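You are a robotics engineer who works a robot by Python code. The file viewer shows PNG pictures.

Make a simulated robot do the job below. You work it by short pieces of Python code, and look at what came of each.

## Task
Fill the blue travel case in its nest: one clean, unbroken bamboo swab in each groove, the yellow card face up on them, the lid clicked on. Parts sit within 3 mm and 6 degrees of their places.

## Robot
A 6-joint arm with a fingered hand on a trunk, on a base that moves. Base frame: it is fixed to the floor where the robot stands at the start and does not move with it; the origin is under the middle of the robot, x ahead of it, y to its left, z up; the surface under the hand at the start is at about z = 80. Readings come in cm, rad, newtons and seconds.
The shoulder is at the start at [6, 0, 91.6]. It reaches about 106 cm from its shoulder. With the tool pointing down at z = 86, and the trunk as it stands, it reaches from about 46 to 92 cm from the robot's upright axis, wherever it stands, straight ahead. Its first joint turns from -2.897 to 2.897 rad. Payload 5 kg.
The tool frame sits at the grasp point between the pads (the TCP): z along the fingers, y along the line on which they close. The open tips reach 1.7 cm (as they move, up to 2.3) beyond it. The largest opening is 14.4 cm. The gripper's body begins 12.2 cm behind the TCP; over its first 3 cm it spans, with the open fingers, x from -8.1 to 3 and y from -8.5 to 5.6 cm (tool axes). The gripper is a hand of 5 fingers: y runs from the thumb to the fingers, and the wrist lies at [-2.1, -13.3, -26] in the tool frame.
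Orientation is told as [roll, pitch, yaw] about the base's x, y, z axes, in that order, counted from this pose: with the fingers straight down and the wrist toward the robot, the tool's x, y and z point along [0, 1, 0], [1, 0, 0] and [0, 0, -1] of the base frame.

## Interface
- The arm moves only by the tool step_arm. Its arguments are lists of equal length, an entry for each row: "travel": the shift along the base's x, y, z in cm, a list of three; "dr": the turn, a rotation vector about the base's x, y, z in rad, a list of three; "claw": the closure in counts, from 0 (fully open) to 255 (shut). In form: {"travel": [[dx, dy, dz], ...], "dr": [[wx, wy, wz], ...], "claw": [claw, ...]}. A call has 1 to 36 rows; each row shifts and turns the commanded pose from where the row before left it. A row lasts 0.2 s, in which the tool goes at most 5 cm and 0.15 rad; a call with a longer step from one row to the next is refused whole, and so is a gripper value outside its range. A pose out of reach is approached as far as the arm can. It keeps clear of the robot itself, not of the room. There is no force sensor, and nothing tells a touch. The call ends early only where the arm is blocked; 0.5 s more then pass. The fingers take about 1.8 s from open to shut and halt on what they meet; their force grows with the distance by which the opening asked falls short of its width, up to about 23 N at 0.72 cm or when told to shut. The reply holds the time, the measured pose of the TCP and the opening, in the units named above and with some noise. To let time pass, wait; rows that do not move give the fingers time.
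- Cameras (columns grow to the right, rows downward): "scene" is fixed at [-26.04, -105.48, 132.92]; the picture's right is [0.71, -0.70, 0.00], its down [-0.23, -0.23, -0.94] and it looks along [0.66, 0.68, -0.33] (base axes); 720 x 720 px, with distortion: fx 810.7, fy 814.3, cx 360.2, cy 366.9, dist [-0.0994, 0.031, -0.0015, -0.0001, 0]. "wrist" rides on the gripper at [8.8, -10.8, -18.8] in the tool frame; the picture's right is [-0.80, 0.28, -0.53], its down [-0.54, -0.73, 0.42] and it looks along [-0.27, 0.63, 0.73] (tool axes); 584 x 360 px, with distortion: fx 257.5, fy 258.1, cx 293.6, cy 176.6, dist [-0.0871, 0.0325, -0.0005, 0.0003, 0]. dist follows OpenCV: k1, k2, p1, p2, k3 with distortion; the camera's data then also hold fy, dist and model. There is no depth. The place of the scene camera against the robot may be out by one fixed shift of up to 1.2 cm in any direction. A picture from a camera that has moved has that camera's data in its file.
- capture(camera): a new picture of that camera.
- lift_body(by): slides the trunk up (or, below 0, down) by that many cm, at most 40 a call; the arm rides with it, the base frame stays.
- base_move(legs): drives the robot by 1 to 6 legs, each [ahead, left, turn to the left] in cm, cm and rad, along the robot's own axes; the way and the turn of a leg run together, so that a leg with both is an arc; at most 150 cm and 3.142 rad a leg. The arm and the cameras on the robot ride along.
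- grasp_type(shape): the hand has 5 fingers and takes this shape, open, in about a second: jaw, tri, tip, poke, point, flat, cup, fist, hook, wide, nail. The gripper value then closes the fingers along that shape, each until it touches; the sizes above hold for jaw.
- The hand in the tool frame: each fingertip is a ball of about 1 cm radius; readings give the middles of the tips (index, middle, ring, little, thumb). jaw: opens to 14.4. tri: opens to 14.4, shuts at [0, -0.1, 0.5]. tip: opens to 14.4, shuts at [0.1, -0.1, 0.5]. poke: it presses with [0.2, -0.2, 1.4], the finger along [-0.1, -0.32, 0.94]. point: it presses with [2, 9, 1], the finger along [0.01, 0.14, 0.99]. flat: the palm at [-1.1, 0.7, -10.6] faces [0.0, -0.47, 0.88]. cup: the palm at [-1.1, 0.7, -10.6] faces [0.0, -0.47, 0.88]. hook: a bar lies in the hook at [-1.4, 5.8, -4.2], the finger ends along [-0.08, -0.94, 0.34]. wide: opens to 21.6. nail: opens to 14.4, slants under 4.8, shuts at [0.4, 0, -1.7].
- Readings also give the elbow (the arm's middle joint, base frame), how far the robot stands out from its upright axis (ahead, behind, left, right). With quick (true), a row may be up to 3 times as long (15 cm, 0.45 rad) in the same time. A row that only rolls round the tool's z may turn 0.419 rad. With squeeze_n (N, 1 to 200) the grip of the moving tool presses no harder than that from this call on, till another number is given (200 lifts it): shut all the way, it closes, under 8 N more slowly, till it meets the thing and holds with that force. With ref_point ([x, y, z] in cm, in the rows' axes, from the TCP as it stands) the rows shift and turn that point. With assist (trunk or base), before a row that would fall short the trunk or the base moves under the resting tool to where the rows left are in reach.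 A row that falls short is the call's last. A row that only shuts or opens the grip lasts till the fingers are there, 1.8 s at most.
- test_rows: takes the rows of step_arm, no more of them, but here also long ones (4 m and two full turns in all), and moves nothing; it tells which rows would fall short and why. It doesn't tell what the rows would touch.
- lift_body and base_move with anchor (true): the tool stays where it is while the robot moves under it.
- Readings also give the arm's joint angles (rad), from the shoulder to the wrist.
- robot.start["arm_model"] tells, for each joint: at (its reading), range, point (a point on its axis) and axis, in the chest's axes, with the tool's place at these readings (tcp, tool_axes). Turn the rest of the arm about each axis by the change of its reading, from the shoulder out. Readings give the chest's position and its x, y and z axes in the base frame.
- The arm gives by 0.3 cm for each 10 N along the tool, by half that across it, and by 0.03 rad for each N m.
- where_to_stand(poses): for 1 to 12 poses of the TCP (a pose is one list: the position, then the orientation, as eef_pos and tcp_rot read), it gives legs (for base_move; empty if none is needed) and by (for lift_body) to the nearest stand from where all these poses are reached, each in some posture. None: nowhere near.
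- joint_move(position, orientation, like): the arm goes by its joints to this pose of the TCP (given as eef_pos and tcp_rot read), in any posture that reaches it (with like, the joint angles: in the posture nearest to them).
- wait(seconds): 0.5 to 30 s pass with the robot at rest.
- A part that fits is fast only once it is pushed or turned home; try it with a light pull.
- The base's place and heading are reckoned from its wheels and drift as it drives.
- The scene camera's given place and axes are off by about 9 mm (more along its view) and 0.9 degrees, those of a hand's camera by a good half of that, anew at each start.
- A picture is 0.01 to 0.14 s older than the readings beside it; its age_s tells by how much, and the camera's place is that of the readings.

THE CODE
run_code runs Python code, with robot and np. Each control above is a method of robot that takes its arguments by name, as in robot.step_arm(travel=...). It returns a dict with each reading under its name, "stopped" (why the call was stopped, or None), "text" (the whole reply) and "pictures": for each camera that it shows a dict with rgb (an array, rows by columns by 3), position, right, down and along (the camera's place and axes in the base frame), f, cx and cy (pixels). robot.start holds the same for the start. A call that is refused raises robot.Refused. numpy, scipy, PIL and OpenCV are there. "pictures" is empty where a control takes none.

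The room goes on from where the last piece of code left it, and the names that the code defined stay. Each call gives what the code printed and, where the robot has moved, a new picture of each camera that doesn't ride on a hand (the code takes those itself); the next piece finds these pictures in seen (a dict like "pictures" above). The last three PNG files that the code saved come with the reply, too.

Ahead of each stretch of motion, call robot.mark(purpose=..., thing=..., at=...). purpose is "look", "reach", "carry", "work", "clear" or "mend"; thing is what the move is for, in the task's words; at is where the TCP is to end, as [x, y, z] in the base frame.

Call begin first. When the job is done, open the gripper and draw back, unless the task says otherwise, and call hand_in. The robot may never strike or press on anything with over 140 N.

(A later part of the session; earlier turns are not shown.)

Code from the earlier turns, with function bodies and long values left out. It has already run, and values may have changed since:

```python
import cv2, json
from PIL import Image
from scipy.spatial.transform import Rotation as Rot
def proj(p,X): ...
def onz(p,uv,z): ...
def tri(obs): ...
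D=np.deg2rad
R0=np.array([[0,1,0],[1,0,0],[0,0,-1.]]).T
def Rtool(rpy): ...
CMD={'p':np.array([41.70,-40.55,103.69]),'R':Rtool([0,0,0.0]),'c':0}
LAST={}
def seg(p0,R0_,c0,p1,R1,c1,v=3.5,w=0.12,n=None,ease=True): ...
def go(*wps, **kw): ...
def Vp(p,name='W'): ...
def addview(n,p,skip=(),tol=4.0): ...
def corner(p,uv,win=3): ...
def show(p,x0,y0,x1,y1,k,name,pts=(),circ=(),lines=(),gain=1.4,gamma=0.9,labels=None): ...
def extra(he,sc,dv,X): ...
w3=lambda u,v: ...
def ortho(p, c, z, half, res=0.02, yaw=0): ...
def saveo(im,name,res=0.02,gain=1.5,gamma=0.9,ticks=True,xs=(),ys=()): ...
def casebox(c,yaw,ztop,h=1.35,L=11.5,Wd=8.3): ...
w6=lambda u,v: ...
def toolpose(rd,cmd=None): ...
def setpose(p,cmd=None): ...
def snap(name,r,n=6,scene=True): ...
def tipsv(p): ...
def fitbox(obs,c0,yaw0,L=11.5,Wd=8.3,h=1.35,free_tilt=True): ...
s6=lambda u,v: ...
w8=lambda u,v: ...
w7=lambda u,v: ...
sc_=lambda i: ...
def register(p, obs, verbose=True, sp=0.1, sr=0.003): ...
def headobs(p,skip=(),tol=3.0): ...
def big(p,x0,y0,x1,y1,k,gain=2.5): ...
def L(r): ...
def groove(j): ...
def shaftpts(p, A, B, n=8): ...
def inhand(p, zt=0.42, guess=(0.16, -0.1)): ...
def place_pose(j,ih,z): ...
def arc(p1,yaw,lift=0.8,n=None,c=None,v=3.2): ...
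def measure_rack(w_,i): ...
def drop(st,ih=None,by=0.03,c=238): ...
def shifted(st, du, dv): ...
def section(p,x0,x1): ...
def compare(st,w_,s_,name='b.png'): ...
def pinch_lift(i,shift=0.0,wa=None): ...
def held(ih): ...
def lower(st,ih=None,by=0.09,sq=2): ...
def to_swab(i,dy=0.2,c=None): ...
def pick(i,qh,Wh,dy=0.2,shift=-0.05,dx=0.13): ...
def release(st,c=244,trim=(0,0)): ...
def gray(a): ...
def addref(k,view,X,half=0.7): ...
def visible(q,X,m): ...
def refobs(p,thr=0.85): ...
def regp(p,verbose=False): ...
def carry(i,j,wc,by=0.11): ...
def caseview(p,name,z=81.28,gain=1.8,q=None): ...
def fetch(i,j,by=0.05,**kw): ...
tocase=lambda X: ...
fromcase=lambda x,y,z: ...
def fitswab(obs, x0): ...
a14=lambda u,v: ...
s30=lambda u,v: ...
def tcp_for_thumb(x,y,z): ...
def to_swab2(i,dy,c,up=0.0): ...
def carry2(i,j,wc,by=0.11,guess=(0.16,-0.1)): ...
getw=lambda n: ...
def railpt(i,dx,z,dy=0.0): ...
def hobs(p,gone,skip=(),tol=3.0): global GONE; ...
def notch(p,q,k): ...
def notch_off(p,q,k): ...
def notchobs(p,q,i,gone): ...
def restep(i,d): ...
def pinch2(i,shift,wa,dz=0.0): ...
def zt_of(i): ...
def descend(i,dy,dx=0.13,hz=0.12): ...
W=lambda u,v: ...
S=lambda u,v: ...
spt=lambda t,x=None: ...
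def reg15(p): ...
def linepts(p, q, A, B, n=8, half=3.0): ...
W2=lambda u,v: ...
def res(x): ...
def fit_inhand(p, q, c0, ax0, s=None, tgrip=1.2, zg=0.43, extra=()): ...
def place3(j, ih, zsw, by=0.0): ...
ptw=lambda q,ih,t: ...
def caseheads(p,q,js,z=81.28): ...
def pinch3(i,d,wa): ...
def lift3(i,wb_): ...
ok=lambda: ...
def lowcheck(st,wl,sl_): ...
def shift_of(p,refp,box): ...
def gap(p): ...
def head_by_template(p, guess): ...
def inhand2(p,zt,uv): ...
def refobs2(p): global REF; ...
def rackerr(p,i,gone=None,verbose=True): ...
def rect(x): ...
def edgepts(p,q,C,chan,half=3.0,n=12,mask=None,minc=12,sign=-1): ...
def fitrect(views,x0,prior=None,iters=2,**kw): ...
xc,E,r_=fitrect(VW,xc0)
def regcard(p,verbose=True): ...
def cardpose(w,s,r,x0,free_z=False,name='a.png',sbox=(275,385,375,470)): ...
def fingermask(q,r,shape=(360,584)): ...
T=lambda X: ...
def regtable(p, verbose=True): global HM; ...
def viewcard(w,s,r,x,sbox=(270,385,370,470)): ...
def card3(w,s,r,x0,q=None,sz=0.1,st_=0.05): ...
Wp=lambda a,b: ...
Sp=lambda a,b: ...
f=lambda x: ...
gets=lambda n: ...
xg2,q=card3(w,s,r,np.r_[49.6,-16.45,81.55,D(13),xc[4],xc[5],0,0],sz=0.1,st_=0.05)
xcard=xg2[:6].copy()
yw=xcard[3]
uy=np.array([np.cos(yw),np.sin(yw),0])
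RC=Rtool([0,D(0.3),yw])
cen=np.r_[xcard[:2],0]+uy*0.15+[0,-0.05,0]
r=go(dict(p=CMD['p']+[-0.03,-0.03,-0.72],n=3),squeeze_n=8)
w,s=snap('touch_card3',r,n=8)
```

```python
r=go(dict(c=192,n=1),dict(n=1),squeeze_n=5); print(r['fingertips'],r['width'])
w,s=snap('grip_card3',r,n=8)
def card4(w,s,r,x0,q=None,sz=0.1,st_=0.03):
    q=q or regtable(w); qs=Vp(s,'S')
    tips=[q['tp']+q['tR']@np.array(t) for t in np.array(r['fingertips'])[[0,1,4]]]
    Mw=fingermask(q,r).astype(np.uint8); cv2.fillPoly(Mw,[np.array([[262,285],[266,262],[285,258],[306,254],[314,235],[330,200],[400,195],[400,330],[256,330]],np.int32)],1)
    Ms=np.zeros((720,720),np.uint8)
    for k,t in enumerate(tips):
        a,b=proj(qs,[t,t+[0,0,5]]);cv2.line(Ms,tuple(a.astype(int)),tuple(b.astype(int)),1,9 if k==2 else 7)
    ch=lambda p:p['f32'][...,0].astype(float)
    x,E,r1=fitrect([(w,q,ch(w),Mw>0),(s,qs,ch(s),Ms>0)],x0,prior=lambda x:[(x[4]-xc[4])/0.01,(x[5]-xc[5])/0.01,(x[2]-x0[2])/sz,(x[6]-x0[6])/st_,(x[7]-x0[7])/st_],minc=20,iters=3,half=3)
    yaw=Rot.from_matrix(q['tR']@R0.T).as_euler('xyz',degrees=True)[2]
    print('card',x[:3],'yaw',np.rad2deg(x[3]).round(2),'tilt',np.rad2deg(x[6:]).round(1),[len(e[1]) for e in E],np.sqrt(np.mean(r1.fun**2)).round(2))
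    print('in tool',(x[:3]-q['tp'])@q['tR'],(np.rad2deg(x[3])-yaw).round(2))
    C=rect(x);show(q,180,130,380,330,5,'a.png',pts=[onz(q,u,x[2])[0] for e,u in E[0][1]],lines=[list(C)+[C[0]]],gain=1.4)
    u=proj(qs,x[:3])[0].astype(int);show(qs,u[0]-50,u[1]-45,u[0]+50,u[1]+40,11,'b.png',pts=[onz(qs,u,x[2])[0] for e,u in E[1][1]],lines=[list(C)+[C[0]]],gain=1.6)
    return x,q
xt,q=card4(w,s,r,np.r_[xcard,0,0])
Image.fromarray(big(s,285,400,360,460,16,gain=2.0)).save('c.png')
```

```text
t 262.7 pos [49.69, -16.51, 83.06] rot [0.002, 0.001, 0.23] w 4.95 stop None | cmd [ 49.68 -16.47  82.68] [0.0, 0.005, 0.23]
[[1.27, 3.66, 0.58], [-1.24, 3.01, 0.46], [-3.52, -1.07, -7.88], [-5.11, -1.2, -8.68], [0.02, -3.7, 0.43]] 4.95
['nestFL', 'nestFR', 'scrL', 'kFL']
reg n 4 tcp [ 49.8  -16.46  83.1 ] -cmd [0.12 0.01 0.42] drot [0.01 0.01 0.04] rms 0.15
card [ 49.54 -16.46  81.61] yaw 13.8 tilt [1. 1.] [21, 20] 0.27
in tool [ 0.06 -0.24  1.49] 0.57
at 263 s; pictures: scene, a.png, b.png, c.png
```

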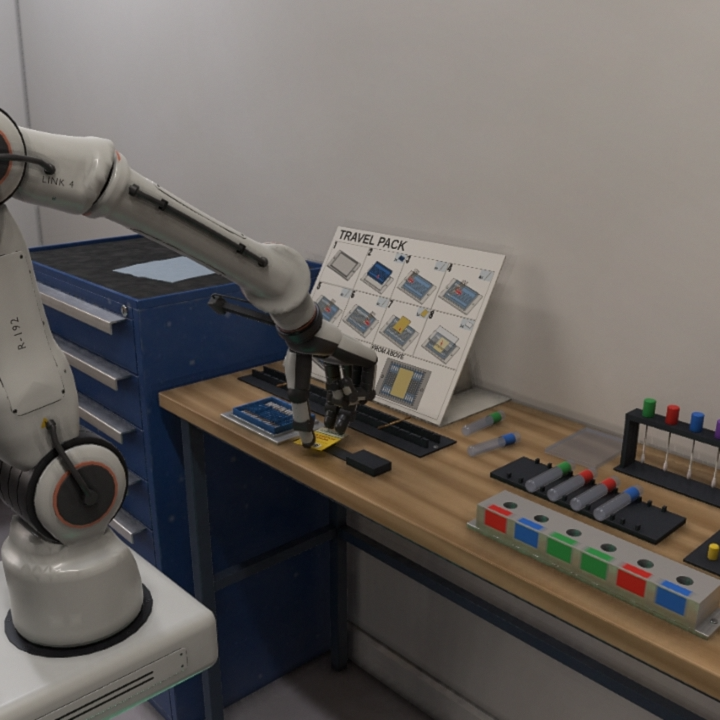

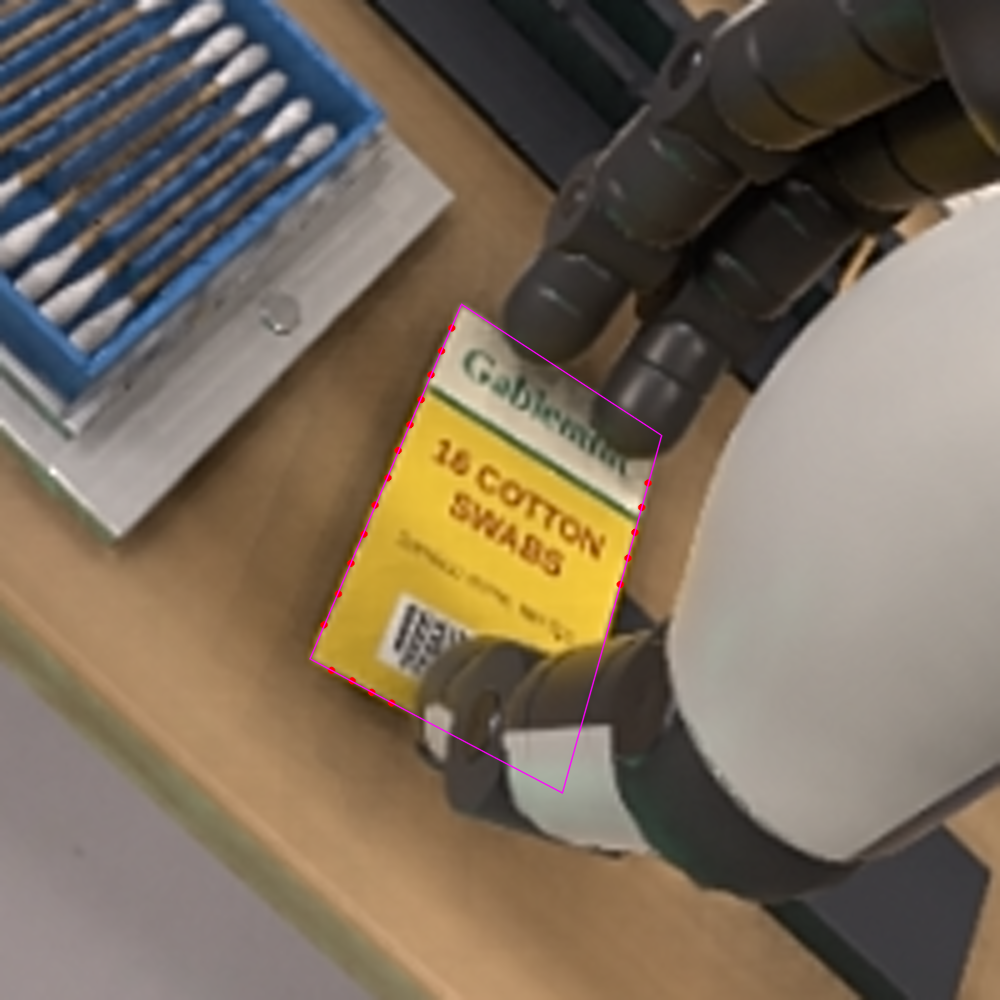

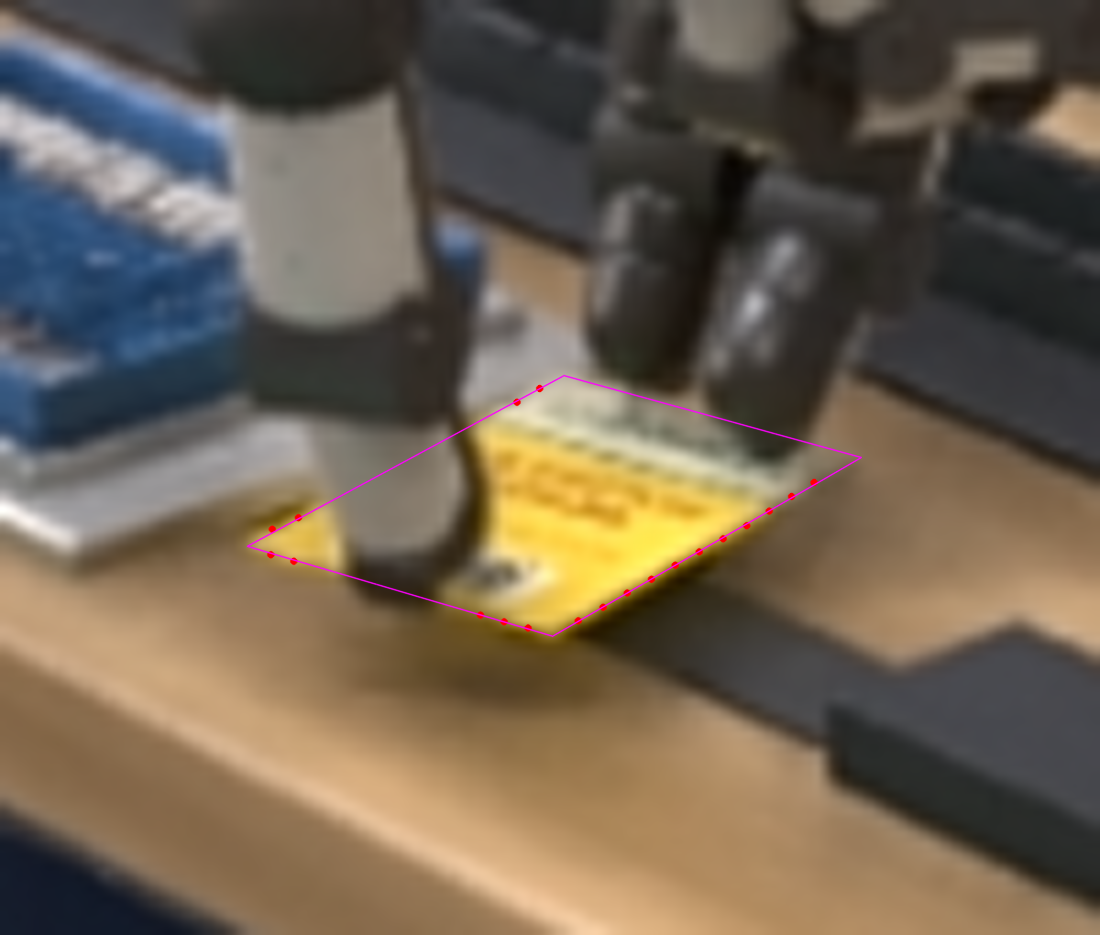

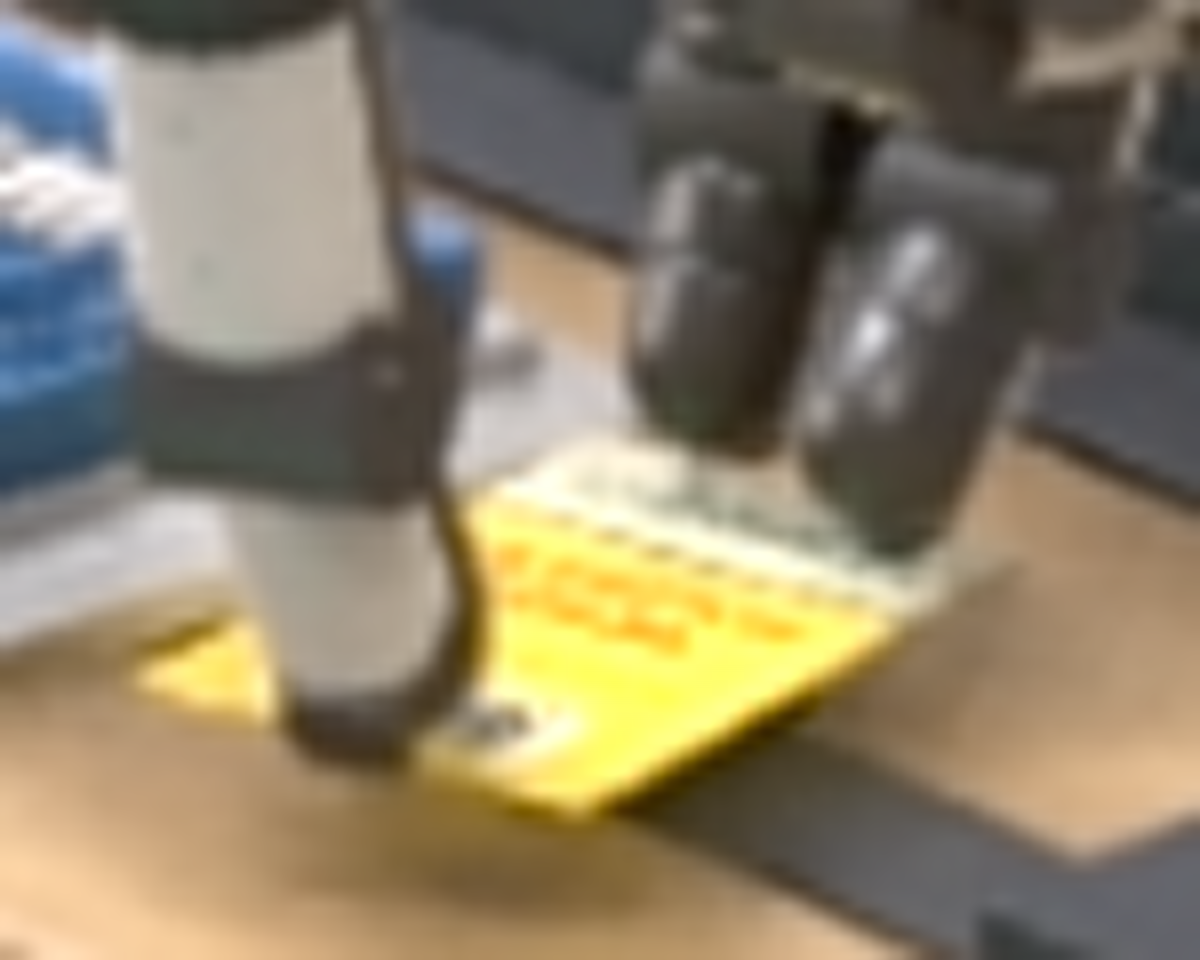

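```python
p=getw('slip_card');qq=regcard(p,False);qs=Vp(gets('slip_card'),'S')
T=lambda X:(X-qq['tp'])@qq['tR']
Wp=lambda u,v:np.array([255+u/14-.5,200+v/14-.5]); Sp=lambda u,v:np.array([295+u/22-.5,400+v/22-.5])
for nm,a,b in(('index nail',(243,165),(190,632)),('middle nail',(525,428),(470,545))):
    X,e=tri([(qq,Wp(*a)),(qs,Sp(*b))]); print(nm,T(X),e)
pn=getw('nail');sn=gets('nail');print(pn['read']['text'],pn['cmd'][0])
qn=Vp(pn);tips=[pn['tp']+pn['tR']@np.array(t) for t in np.array(pn['read']['fingertips'])[[0,4]]]
u=proj(qn,np.mean(tips,0))[0].astype(int)
show(qn,u[0]-45,u[1]-55,u[0]+55,u[1]+50,10,'a.png',circ=[(t,1.0) for t in tips],gain=2.8)
qs=Vp(sn,'S');u=proj(qs,np.mean(tips,0))[0].astype(int)
show(qs,u[0]-32,u[1]-38,u[0]+32,u[1]+18,18,'b.png',circ=[(t,1.0) for t in tips],gain=2.8)
Image.fromarray(big(w,272,175,327,228,20,gain=3.2)).save('c.png')
```

```text
index nail [1.85 1.39 1.36] [array([-0. ,  0.3]), array([-0.2, -0.1])]
middle nail [-0.76  0.94  1.48] [array([-0. , -0.4]), array([0.2, 0.1])]
clock: 19.2
eef_pos: [62.31, 15.68, 84.98]
tcp_rot: [0.003, 0.003, 1.545]
width: 2.75
shape: nail
fingertips: [[0.35, 2.02, -1.48], [-1.32, -0.53, -6.61], [-3.51, -0.97, -7.86], [-5.06, -1.07, -8.75], [0.36, -2.6, -1.66]]
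joint angles: [-0.401, 0.581, 0.0, 1.274, 0.305, 1.286, -1.759]
elbow: [27.07, -13.48, 119.15]
joints allow a turn about the tool's z of: [2.967, -0.698]
trunk travel left (down, up): [-32.5, 26.5]
robot x, y, heading: [-0.05, -22.11, -0.001]
stands out: [71.4, 31.9, 46.2, 31.9]
chest position: [0.06, -22.21, 91.62]
chest axes: [[1.0, -0.0016, -0.0014], [0.0016, 1.0, -0.0013], [0.0014, 0.0013, 1.0]] [62.4  15.75 85.  ]
at 263 s; pictures: a.png, b.png, c.png
```

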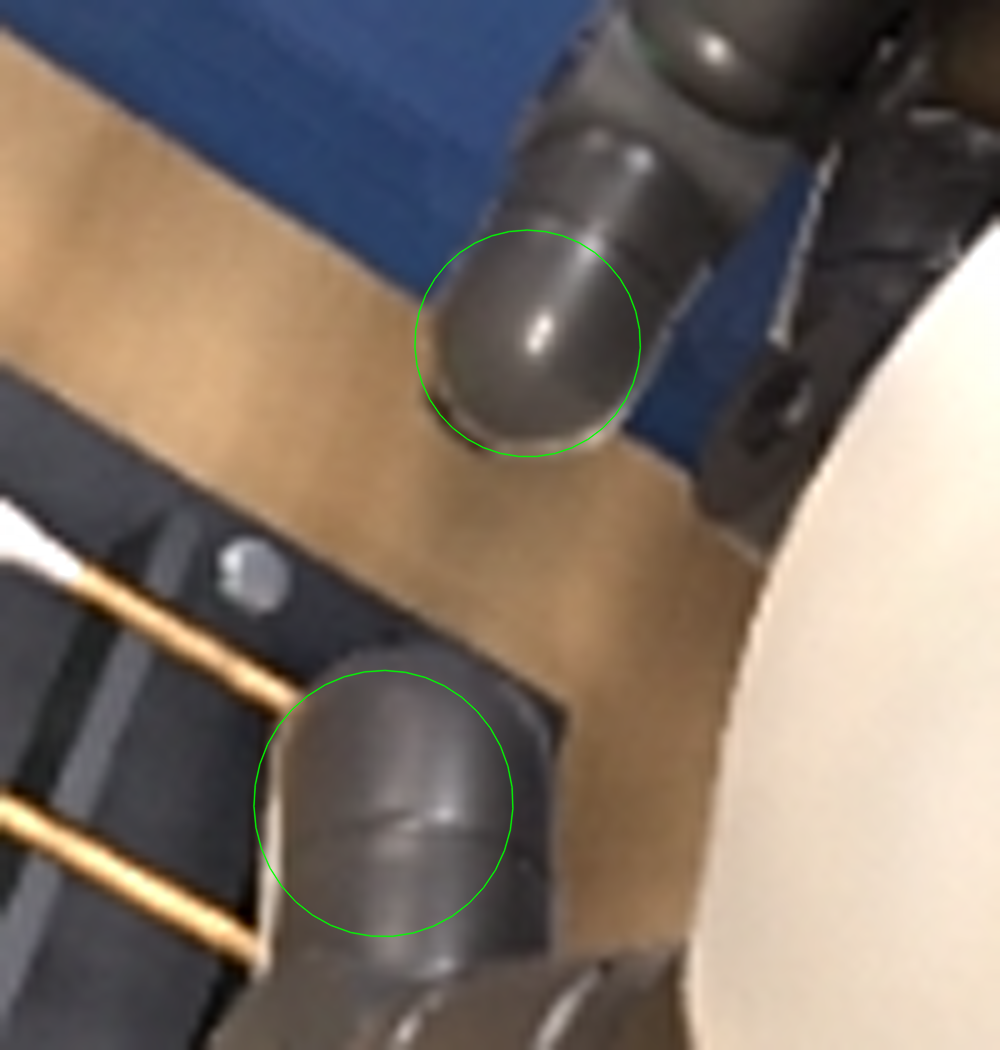

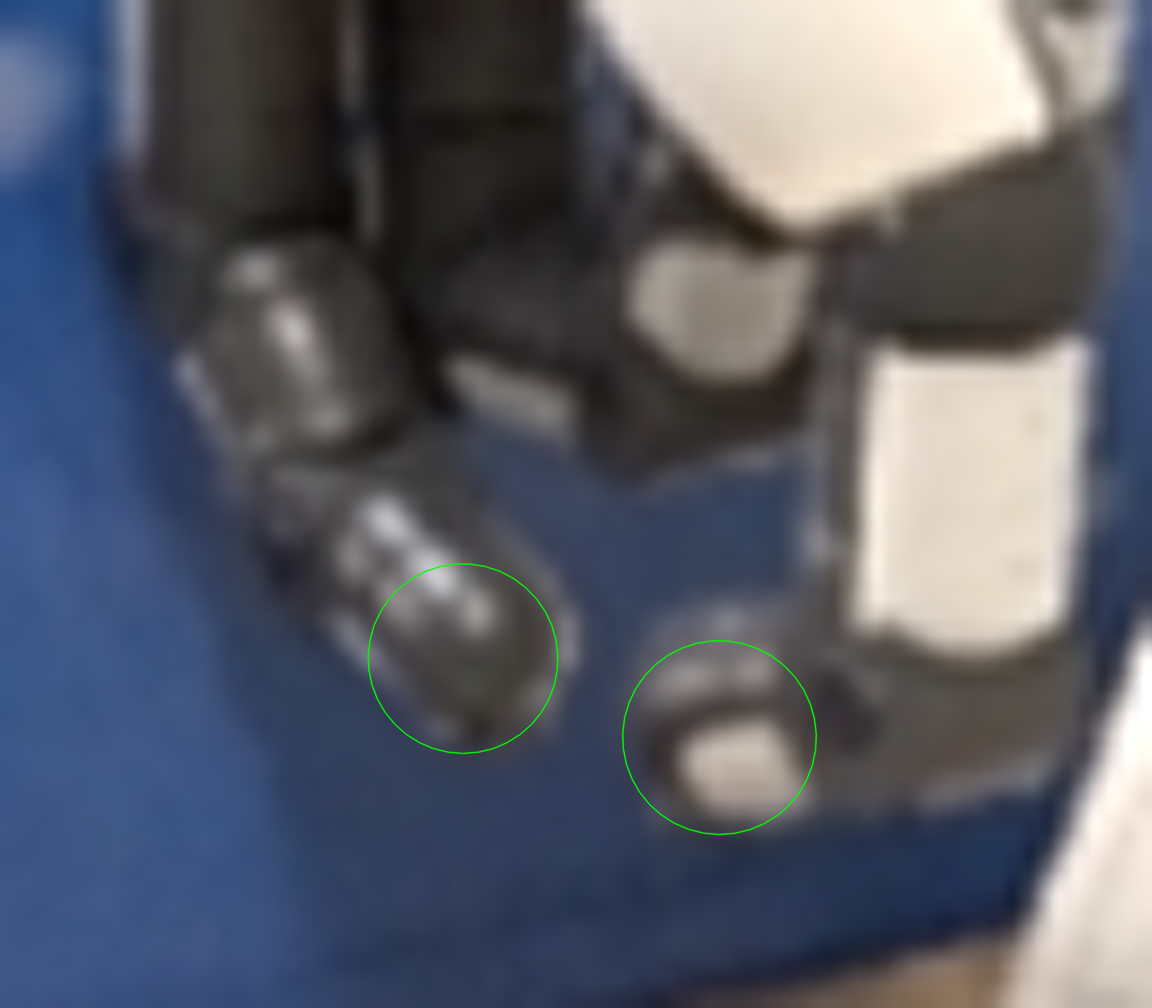

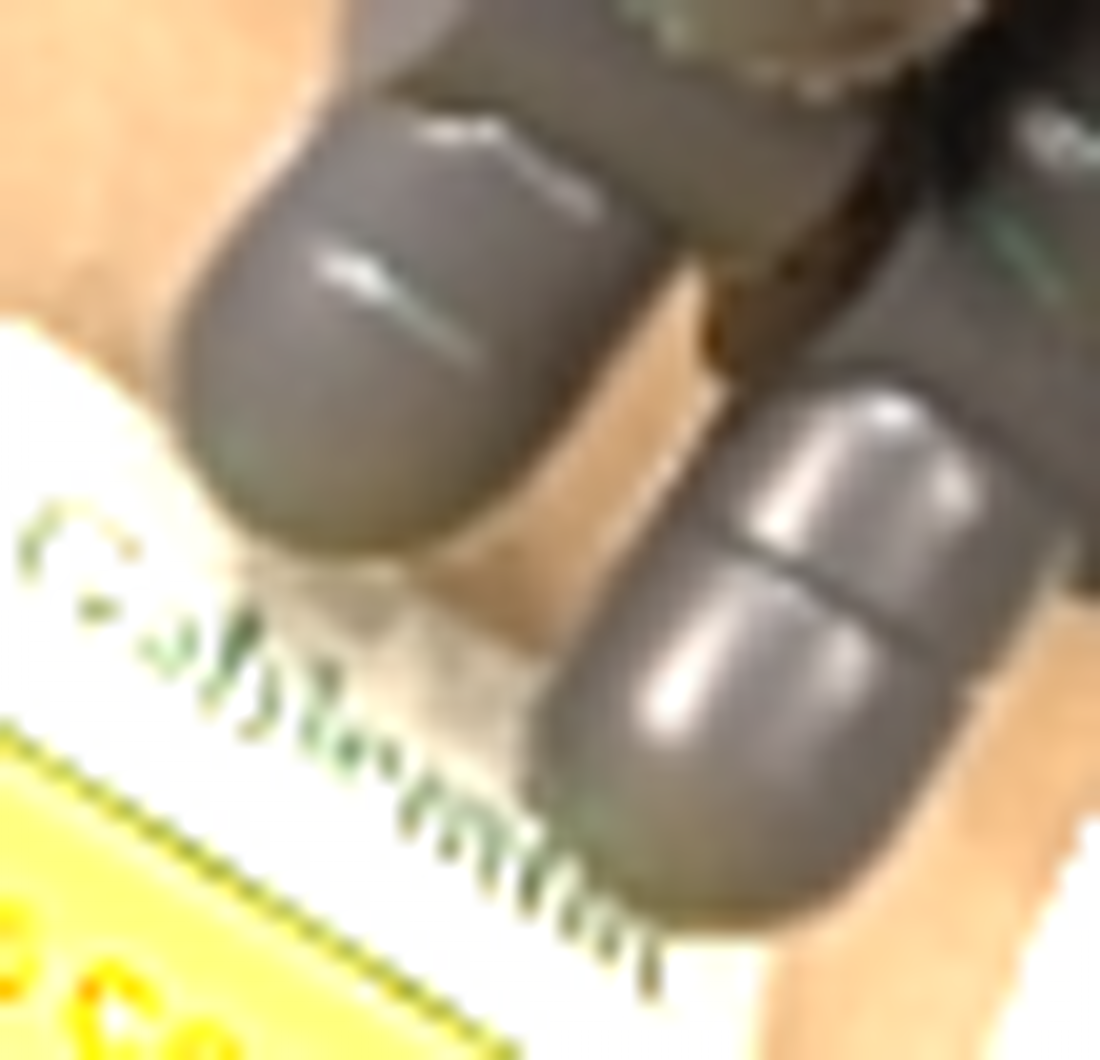

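```python
xcard=np.r_[xt[:2],81.55,xt[3],xc[4],xc[5]]
yw=xcard[3]; uy=np.array([np.cos(yw),np.sin(yw),0])
RC=Rtool([0,D(0.45),yw])
cen=np.r_[xcard[:2],0]+uy*0.33+[-0.03,-0.05,0]
r=go(dict(p=CMD['p']+[0,0,0.55],n=1),dict(p=cen+[0,0,83.25],R=RC,c=147,n=2),dict(p=cen+[0,0,82.74],n=2),squeeze_n=8); print(r['fingertips'],r['width'])
w,s=snap('touch_card4',r,n=8)
xt,q=card4(w,s,r,np.r_[xcard,0,0])
print('corners in tool',(rect(xt)-q['tp'])@q['tR'])
Image.fromarray(big(s,285,400,360,460,16,gain=2.0)).save('c.png')
```

```text
t 264.0 pos [49.86, -16.53, 83.13] rot [0.002, 0.004, 0.239] w 6.15 stop None | cmd [ 49.83 -16.43  82.74] [0.0, 0.008, 0.241]
[[1.32, 3.99, 0.48], [-1.21, 4.12, 0.51], [-3.39, -0.97, -7.78], [-5.19, -1.06, -8.82], [0.06, -4.16, 0.46]] 6.15
['nestFL', 'nestFR', 'scrL', 'kFL']
reg n 4 tcp [ 49.88 -16.36  83.11] -cmd [0.05 0.07 0.37] drot [0.04 0.01 0.02] rms 0.2
card [ 49.84 -16.31  81.55] yaw 15.12 tilt [ 0.1 -0.4] [21, 19] 0.2
in tool [ 0.06 -0.02  1.55] 1.36
corners in tool [[ 2.53 -3.88  1.59]
 [-2.6  -3.76  1.6 ]
 [-2.42  3.84  1.51]
 [ 2.71  3.72  1.51]]
at 264 s; pictures: scene, a.png, b.png, c.png
```

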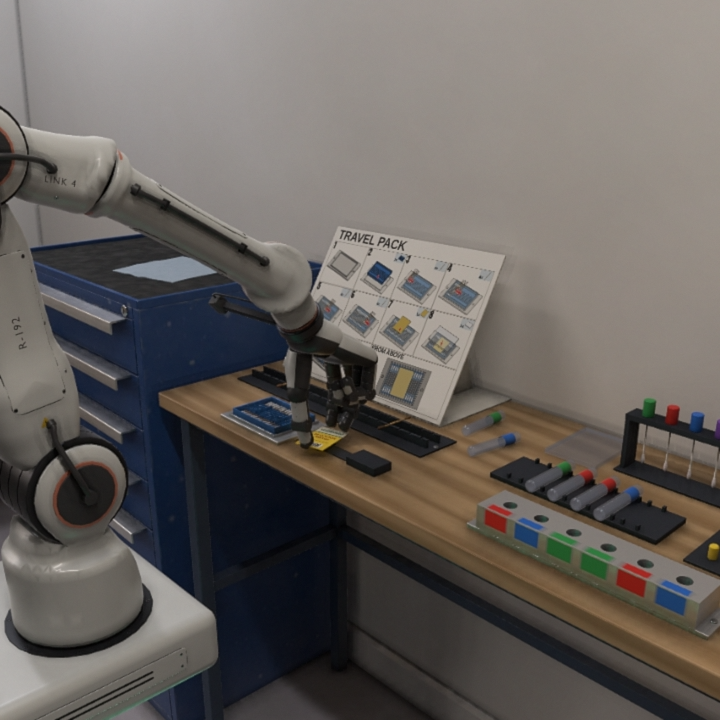

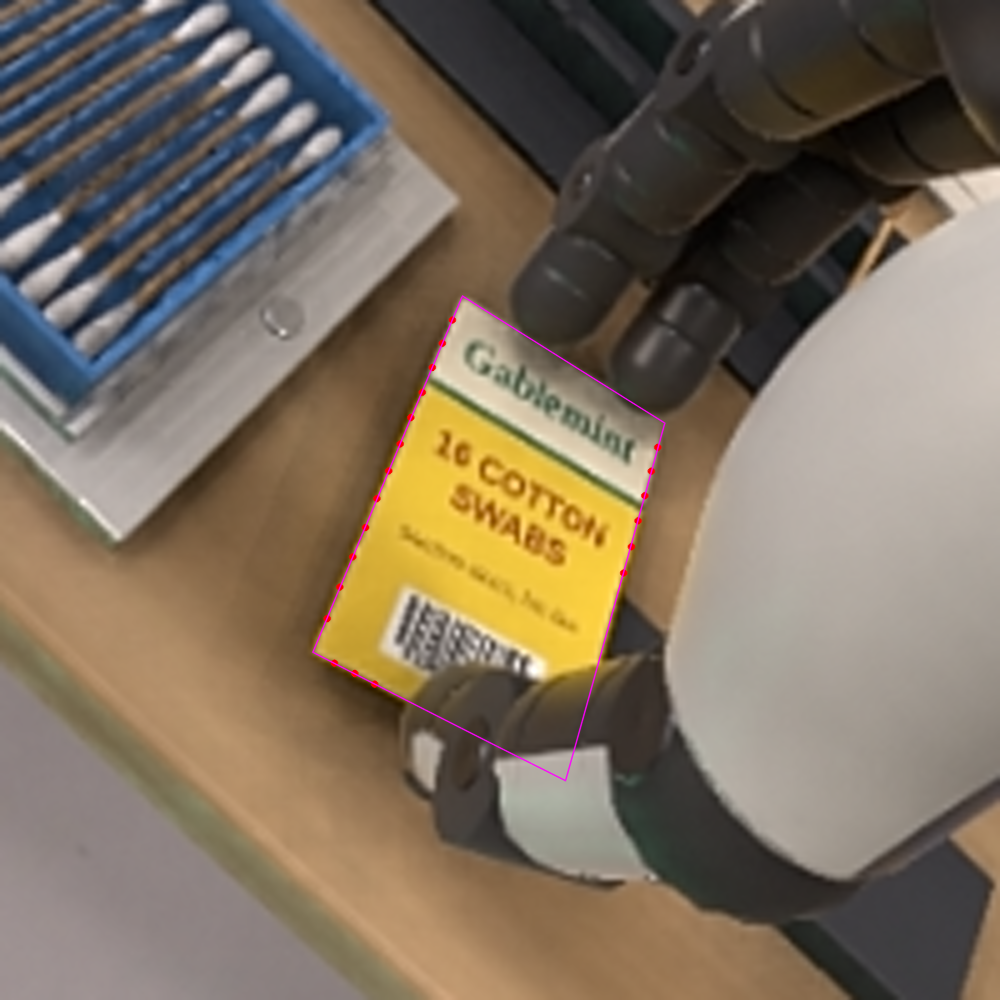

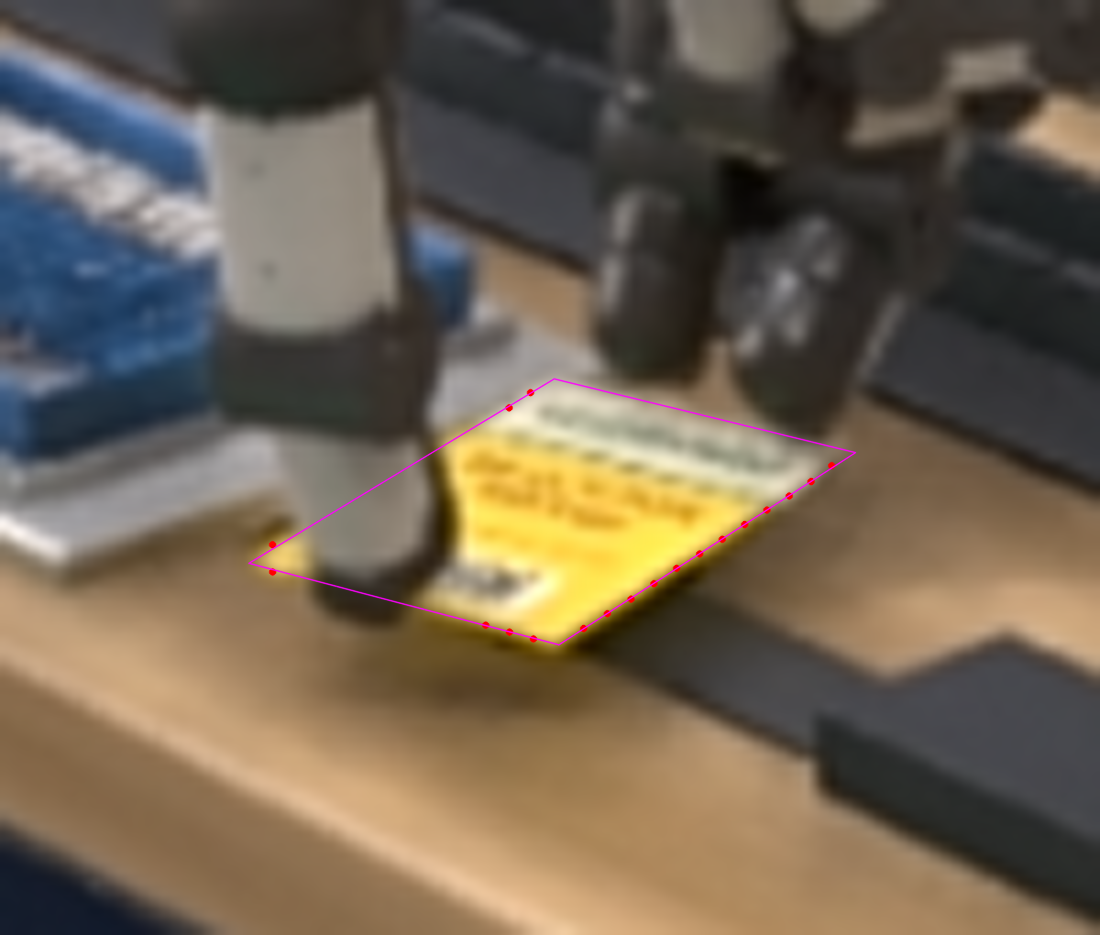

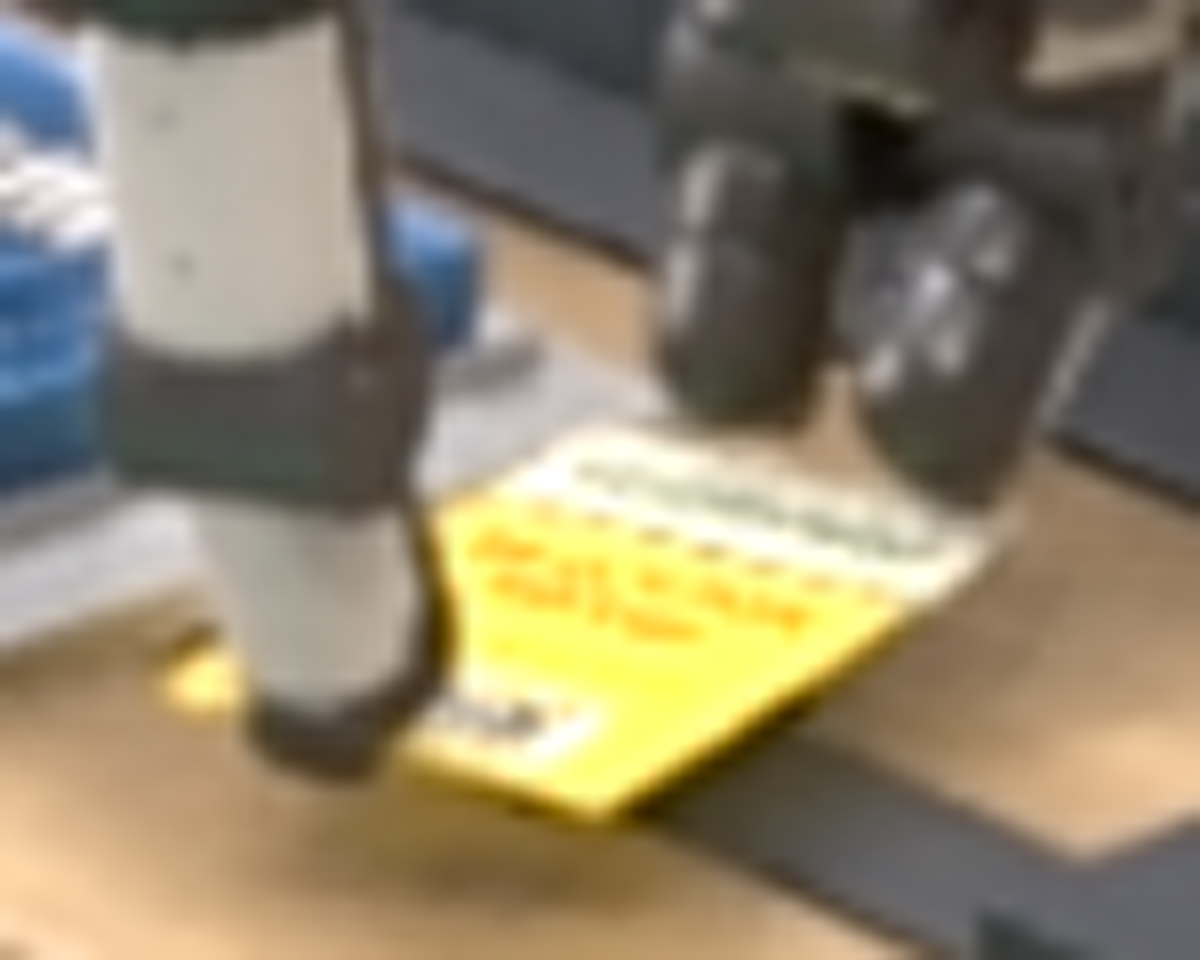

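```python
import inspect
print(CMD)
r=LAST['r']; print(r['text'])
w=robot.capture(camera='wrist')['pictures']['wrist']; s=robot.capture(camera='scene')['pictures']['scene']
from PIL import Image
Image.fromarray(w['rgb']).resize((1752,1080),Image.BICUBIC).save('a.png')
Image.fromarray(s['rgb']).resize((1440,1440),Image.BICUBIC).save('b.png')
```

```text
{'p': array([ 49.83, -16.43,  82.74]), 'R': array([[-0.24,  0.97, -0.01],
       [ 0.97,  0.24, -0.  ],
       [ 0.  , -0.01, -1.  ]]), 'c': 147}
clock: 264.0
eef_pos: [49.86, -16.53, 83.13]
tcp_rot: [0.002, 0.004, 0.239]
width: 6.15
shape: tri
fingertips: [[1.32, 3.99, 0.48], [-1.21, 4.12, 0.51], [-3.39, -0.97, -7.78], [-5.19, -1.06, -8.82], [0.06, -4.16, 0.46]]
joint angles: [-0.023, -0.278, 0.0, 2.382, 0.195, 0.492, -0.592]
elbow: [0.17, -22.67, 126.66]
joints allow a turn about the tool's z of: [0.0, 0.0]
trunk travel left (down, up): [-32.5, 26.5]
robot x, y, heading: [-0.05, -22.11, -0.001]
stands out: [59.2, 31.9, 31.9, 31.9]
chest position: [0.02, -22.32, 91.56]
chest axes: [[1.0, -0.0016, -0.0003], [0.0016, 1.0, -0.0005], [0.0003, 0.0005, 1.0]]
at 264 s; pictures: a.png, b.png
```

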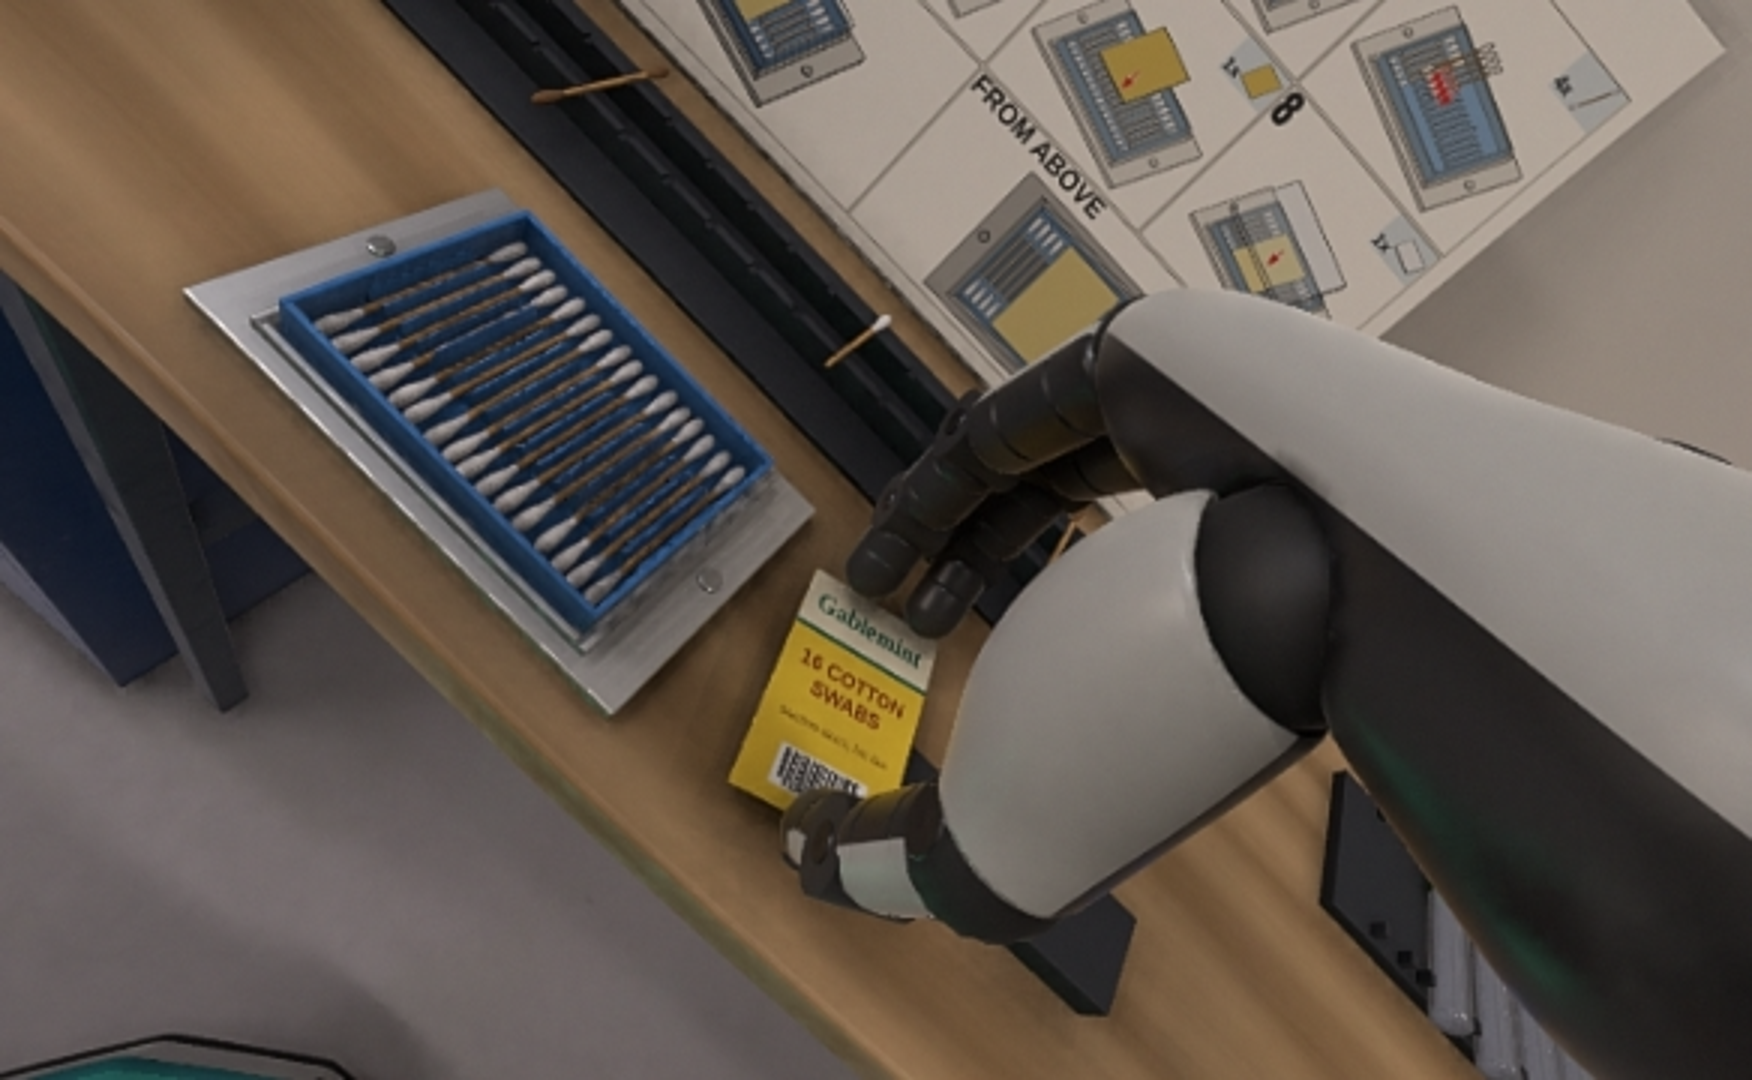

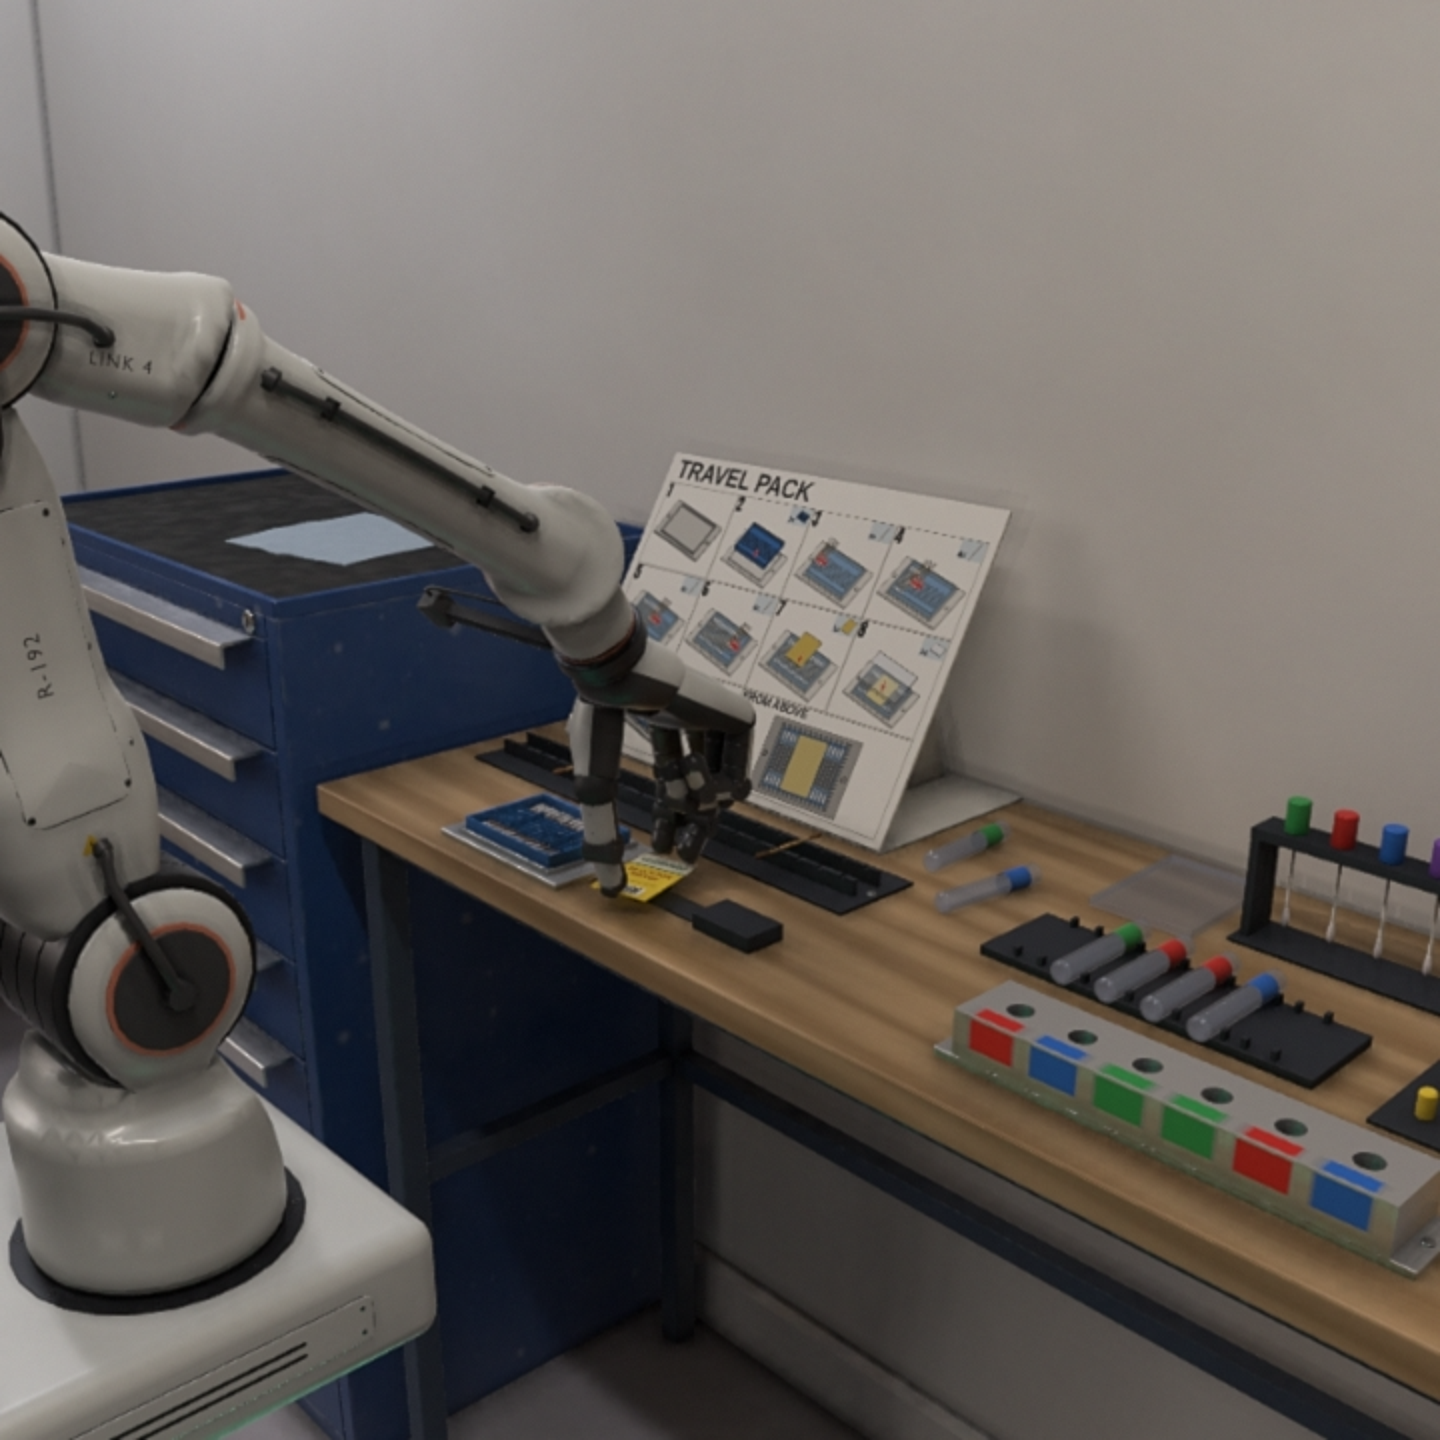

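```python
r=LAST['r']
w,s=snap('H_again',r,8)
x,q=card4(w,s,r,xt)
print(x, q['tp'], CMD['p'])
```

```text
['nestFL', 'nestFR', 'scrL', 'kFL']
reg n 4 tcp [ 49.88 -16.36  83.11] -cmd [0.05 0.07 0.37] drot [0.04 0.01 0.02] rms 0.2
card [ 49.84 -16.31  81.55] yaw 15.12 tilt [ 0.2 -0.4] [21, 19] 0.2
in tool [ 0.06 -0.02  1.55] 1.36
[ 49.84 -16.31  81.55   0.26   7.61   5.13   0.    -0.01] [ 49.88 -16.36  83.11] [ 49.83 -16.43  82.74]
at 264 s; pictures: a.png, b.png
```

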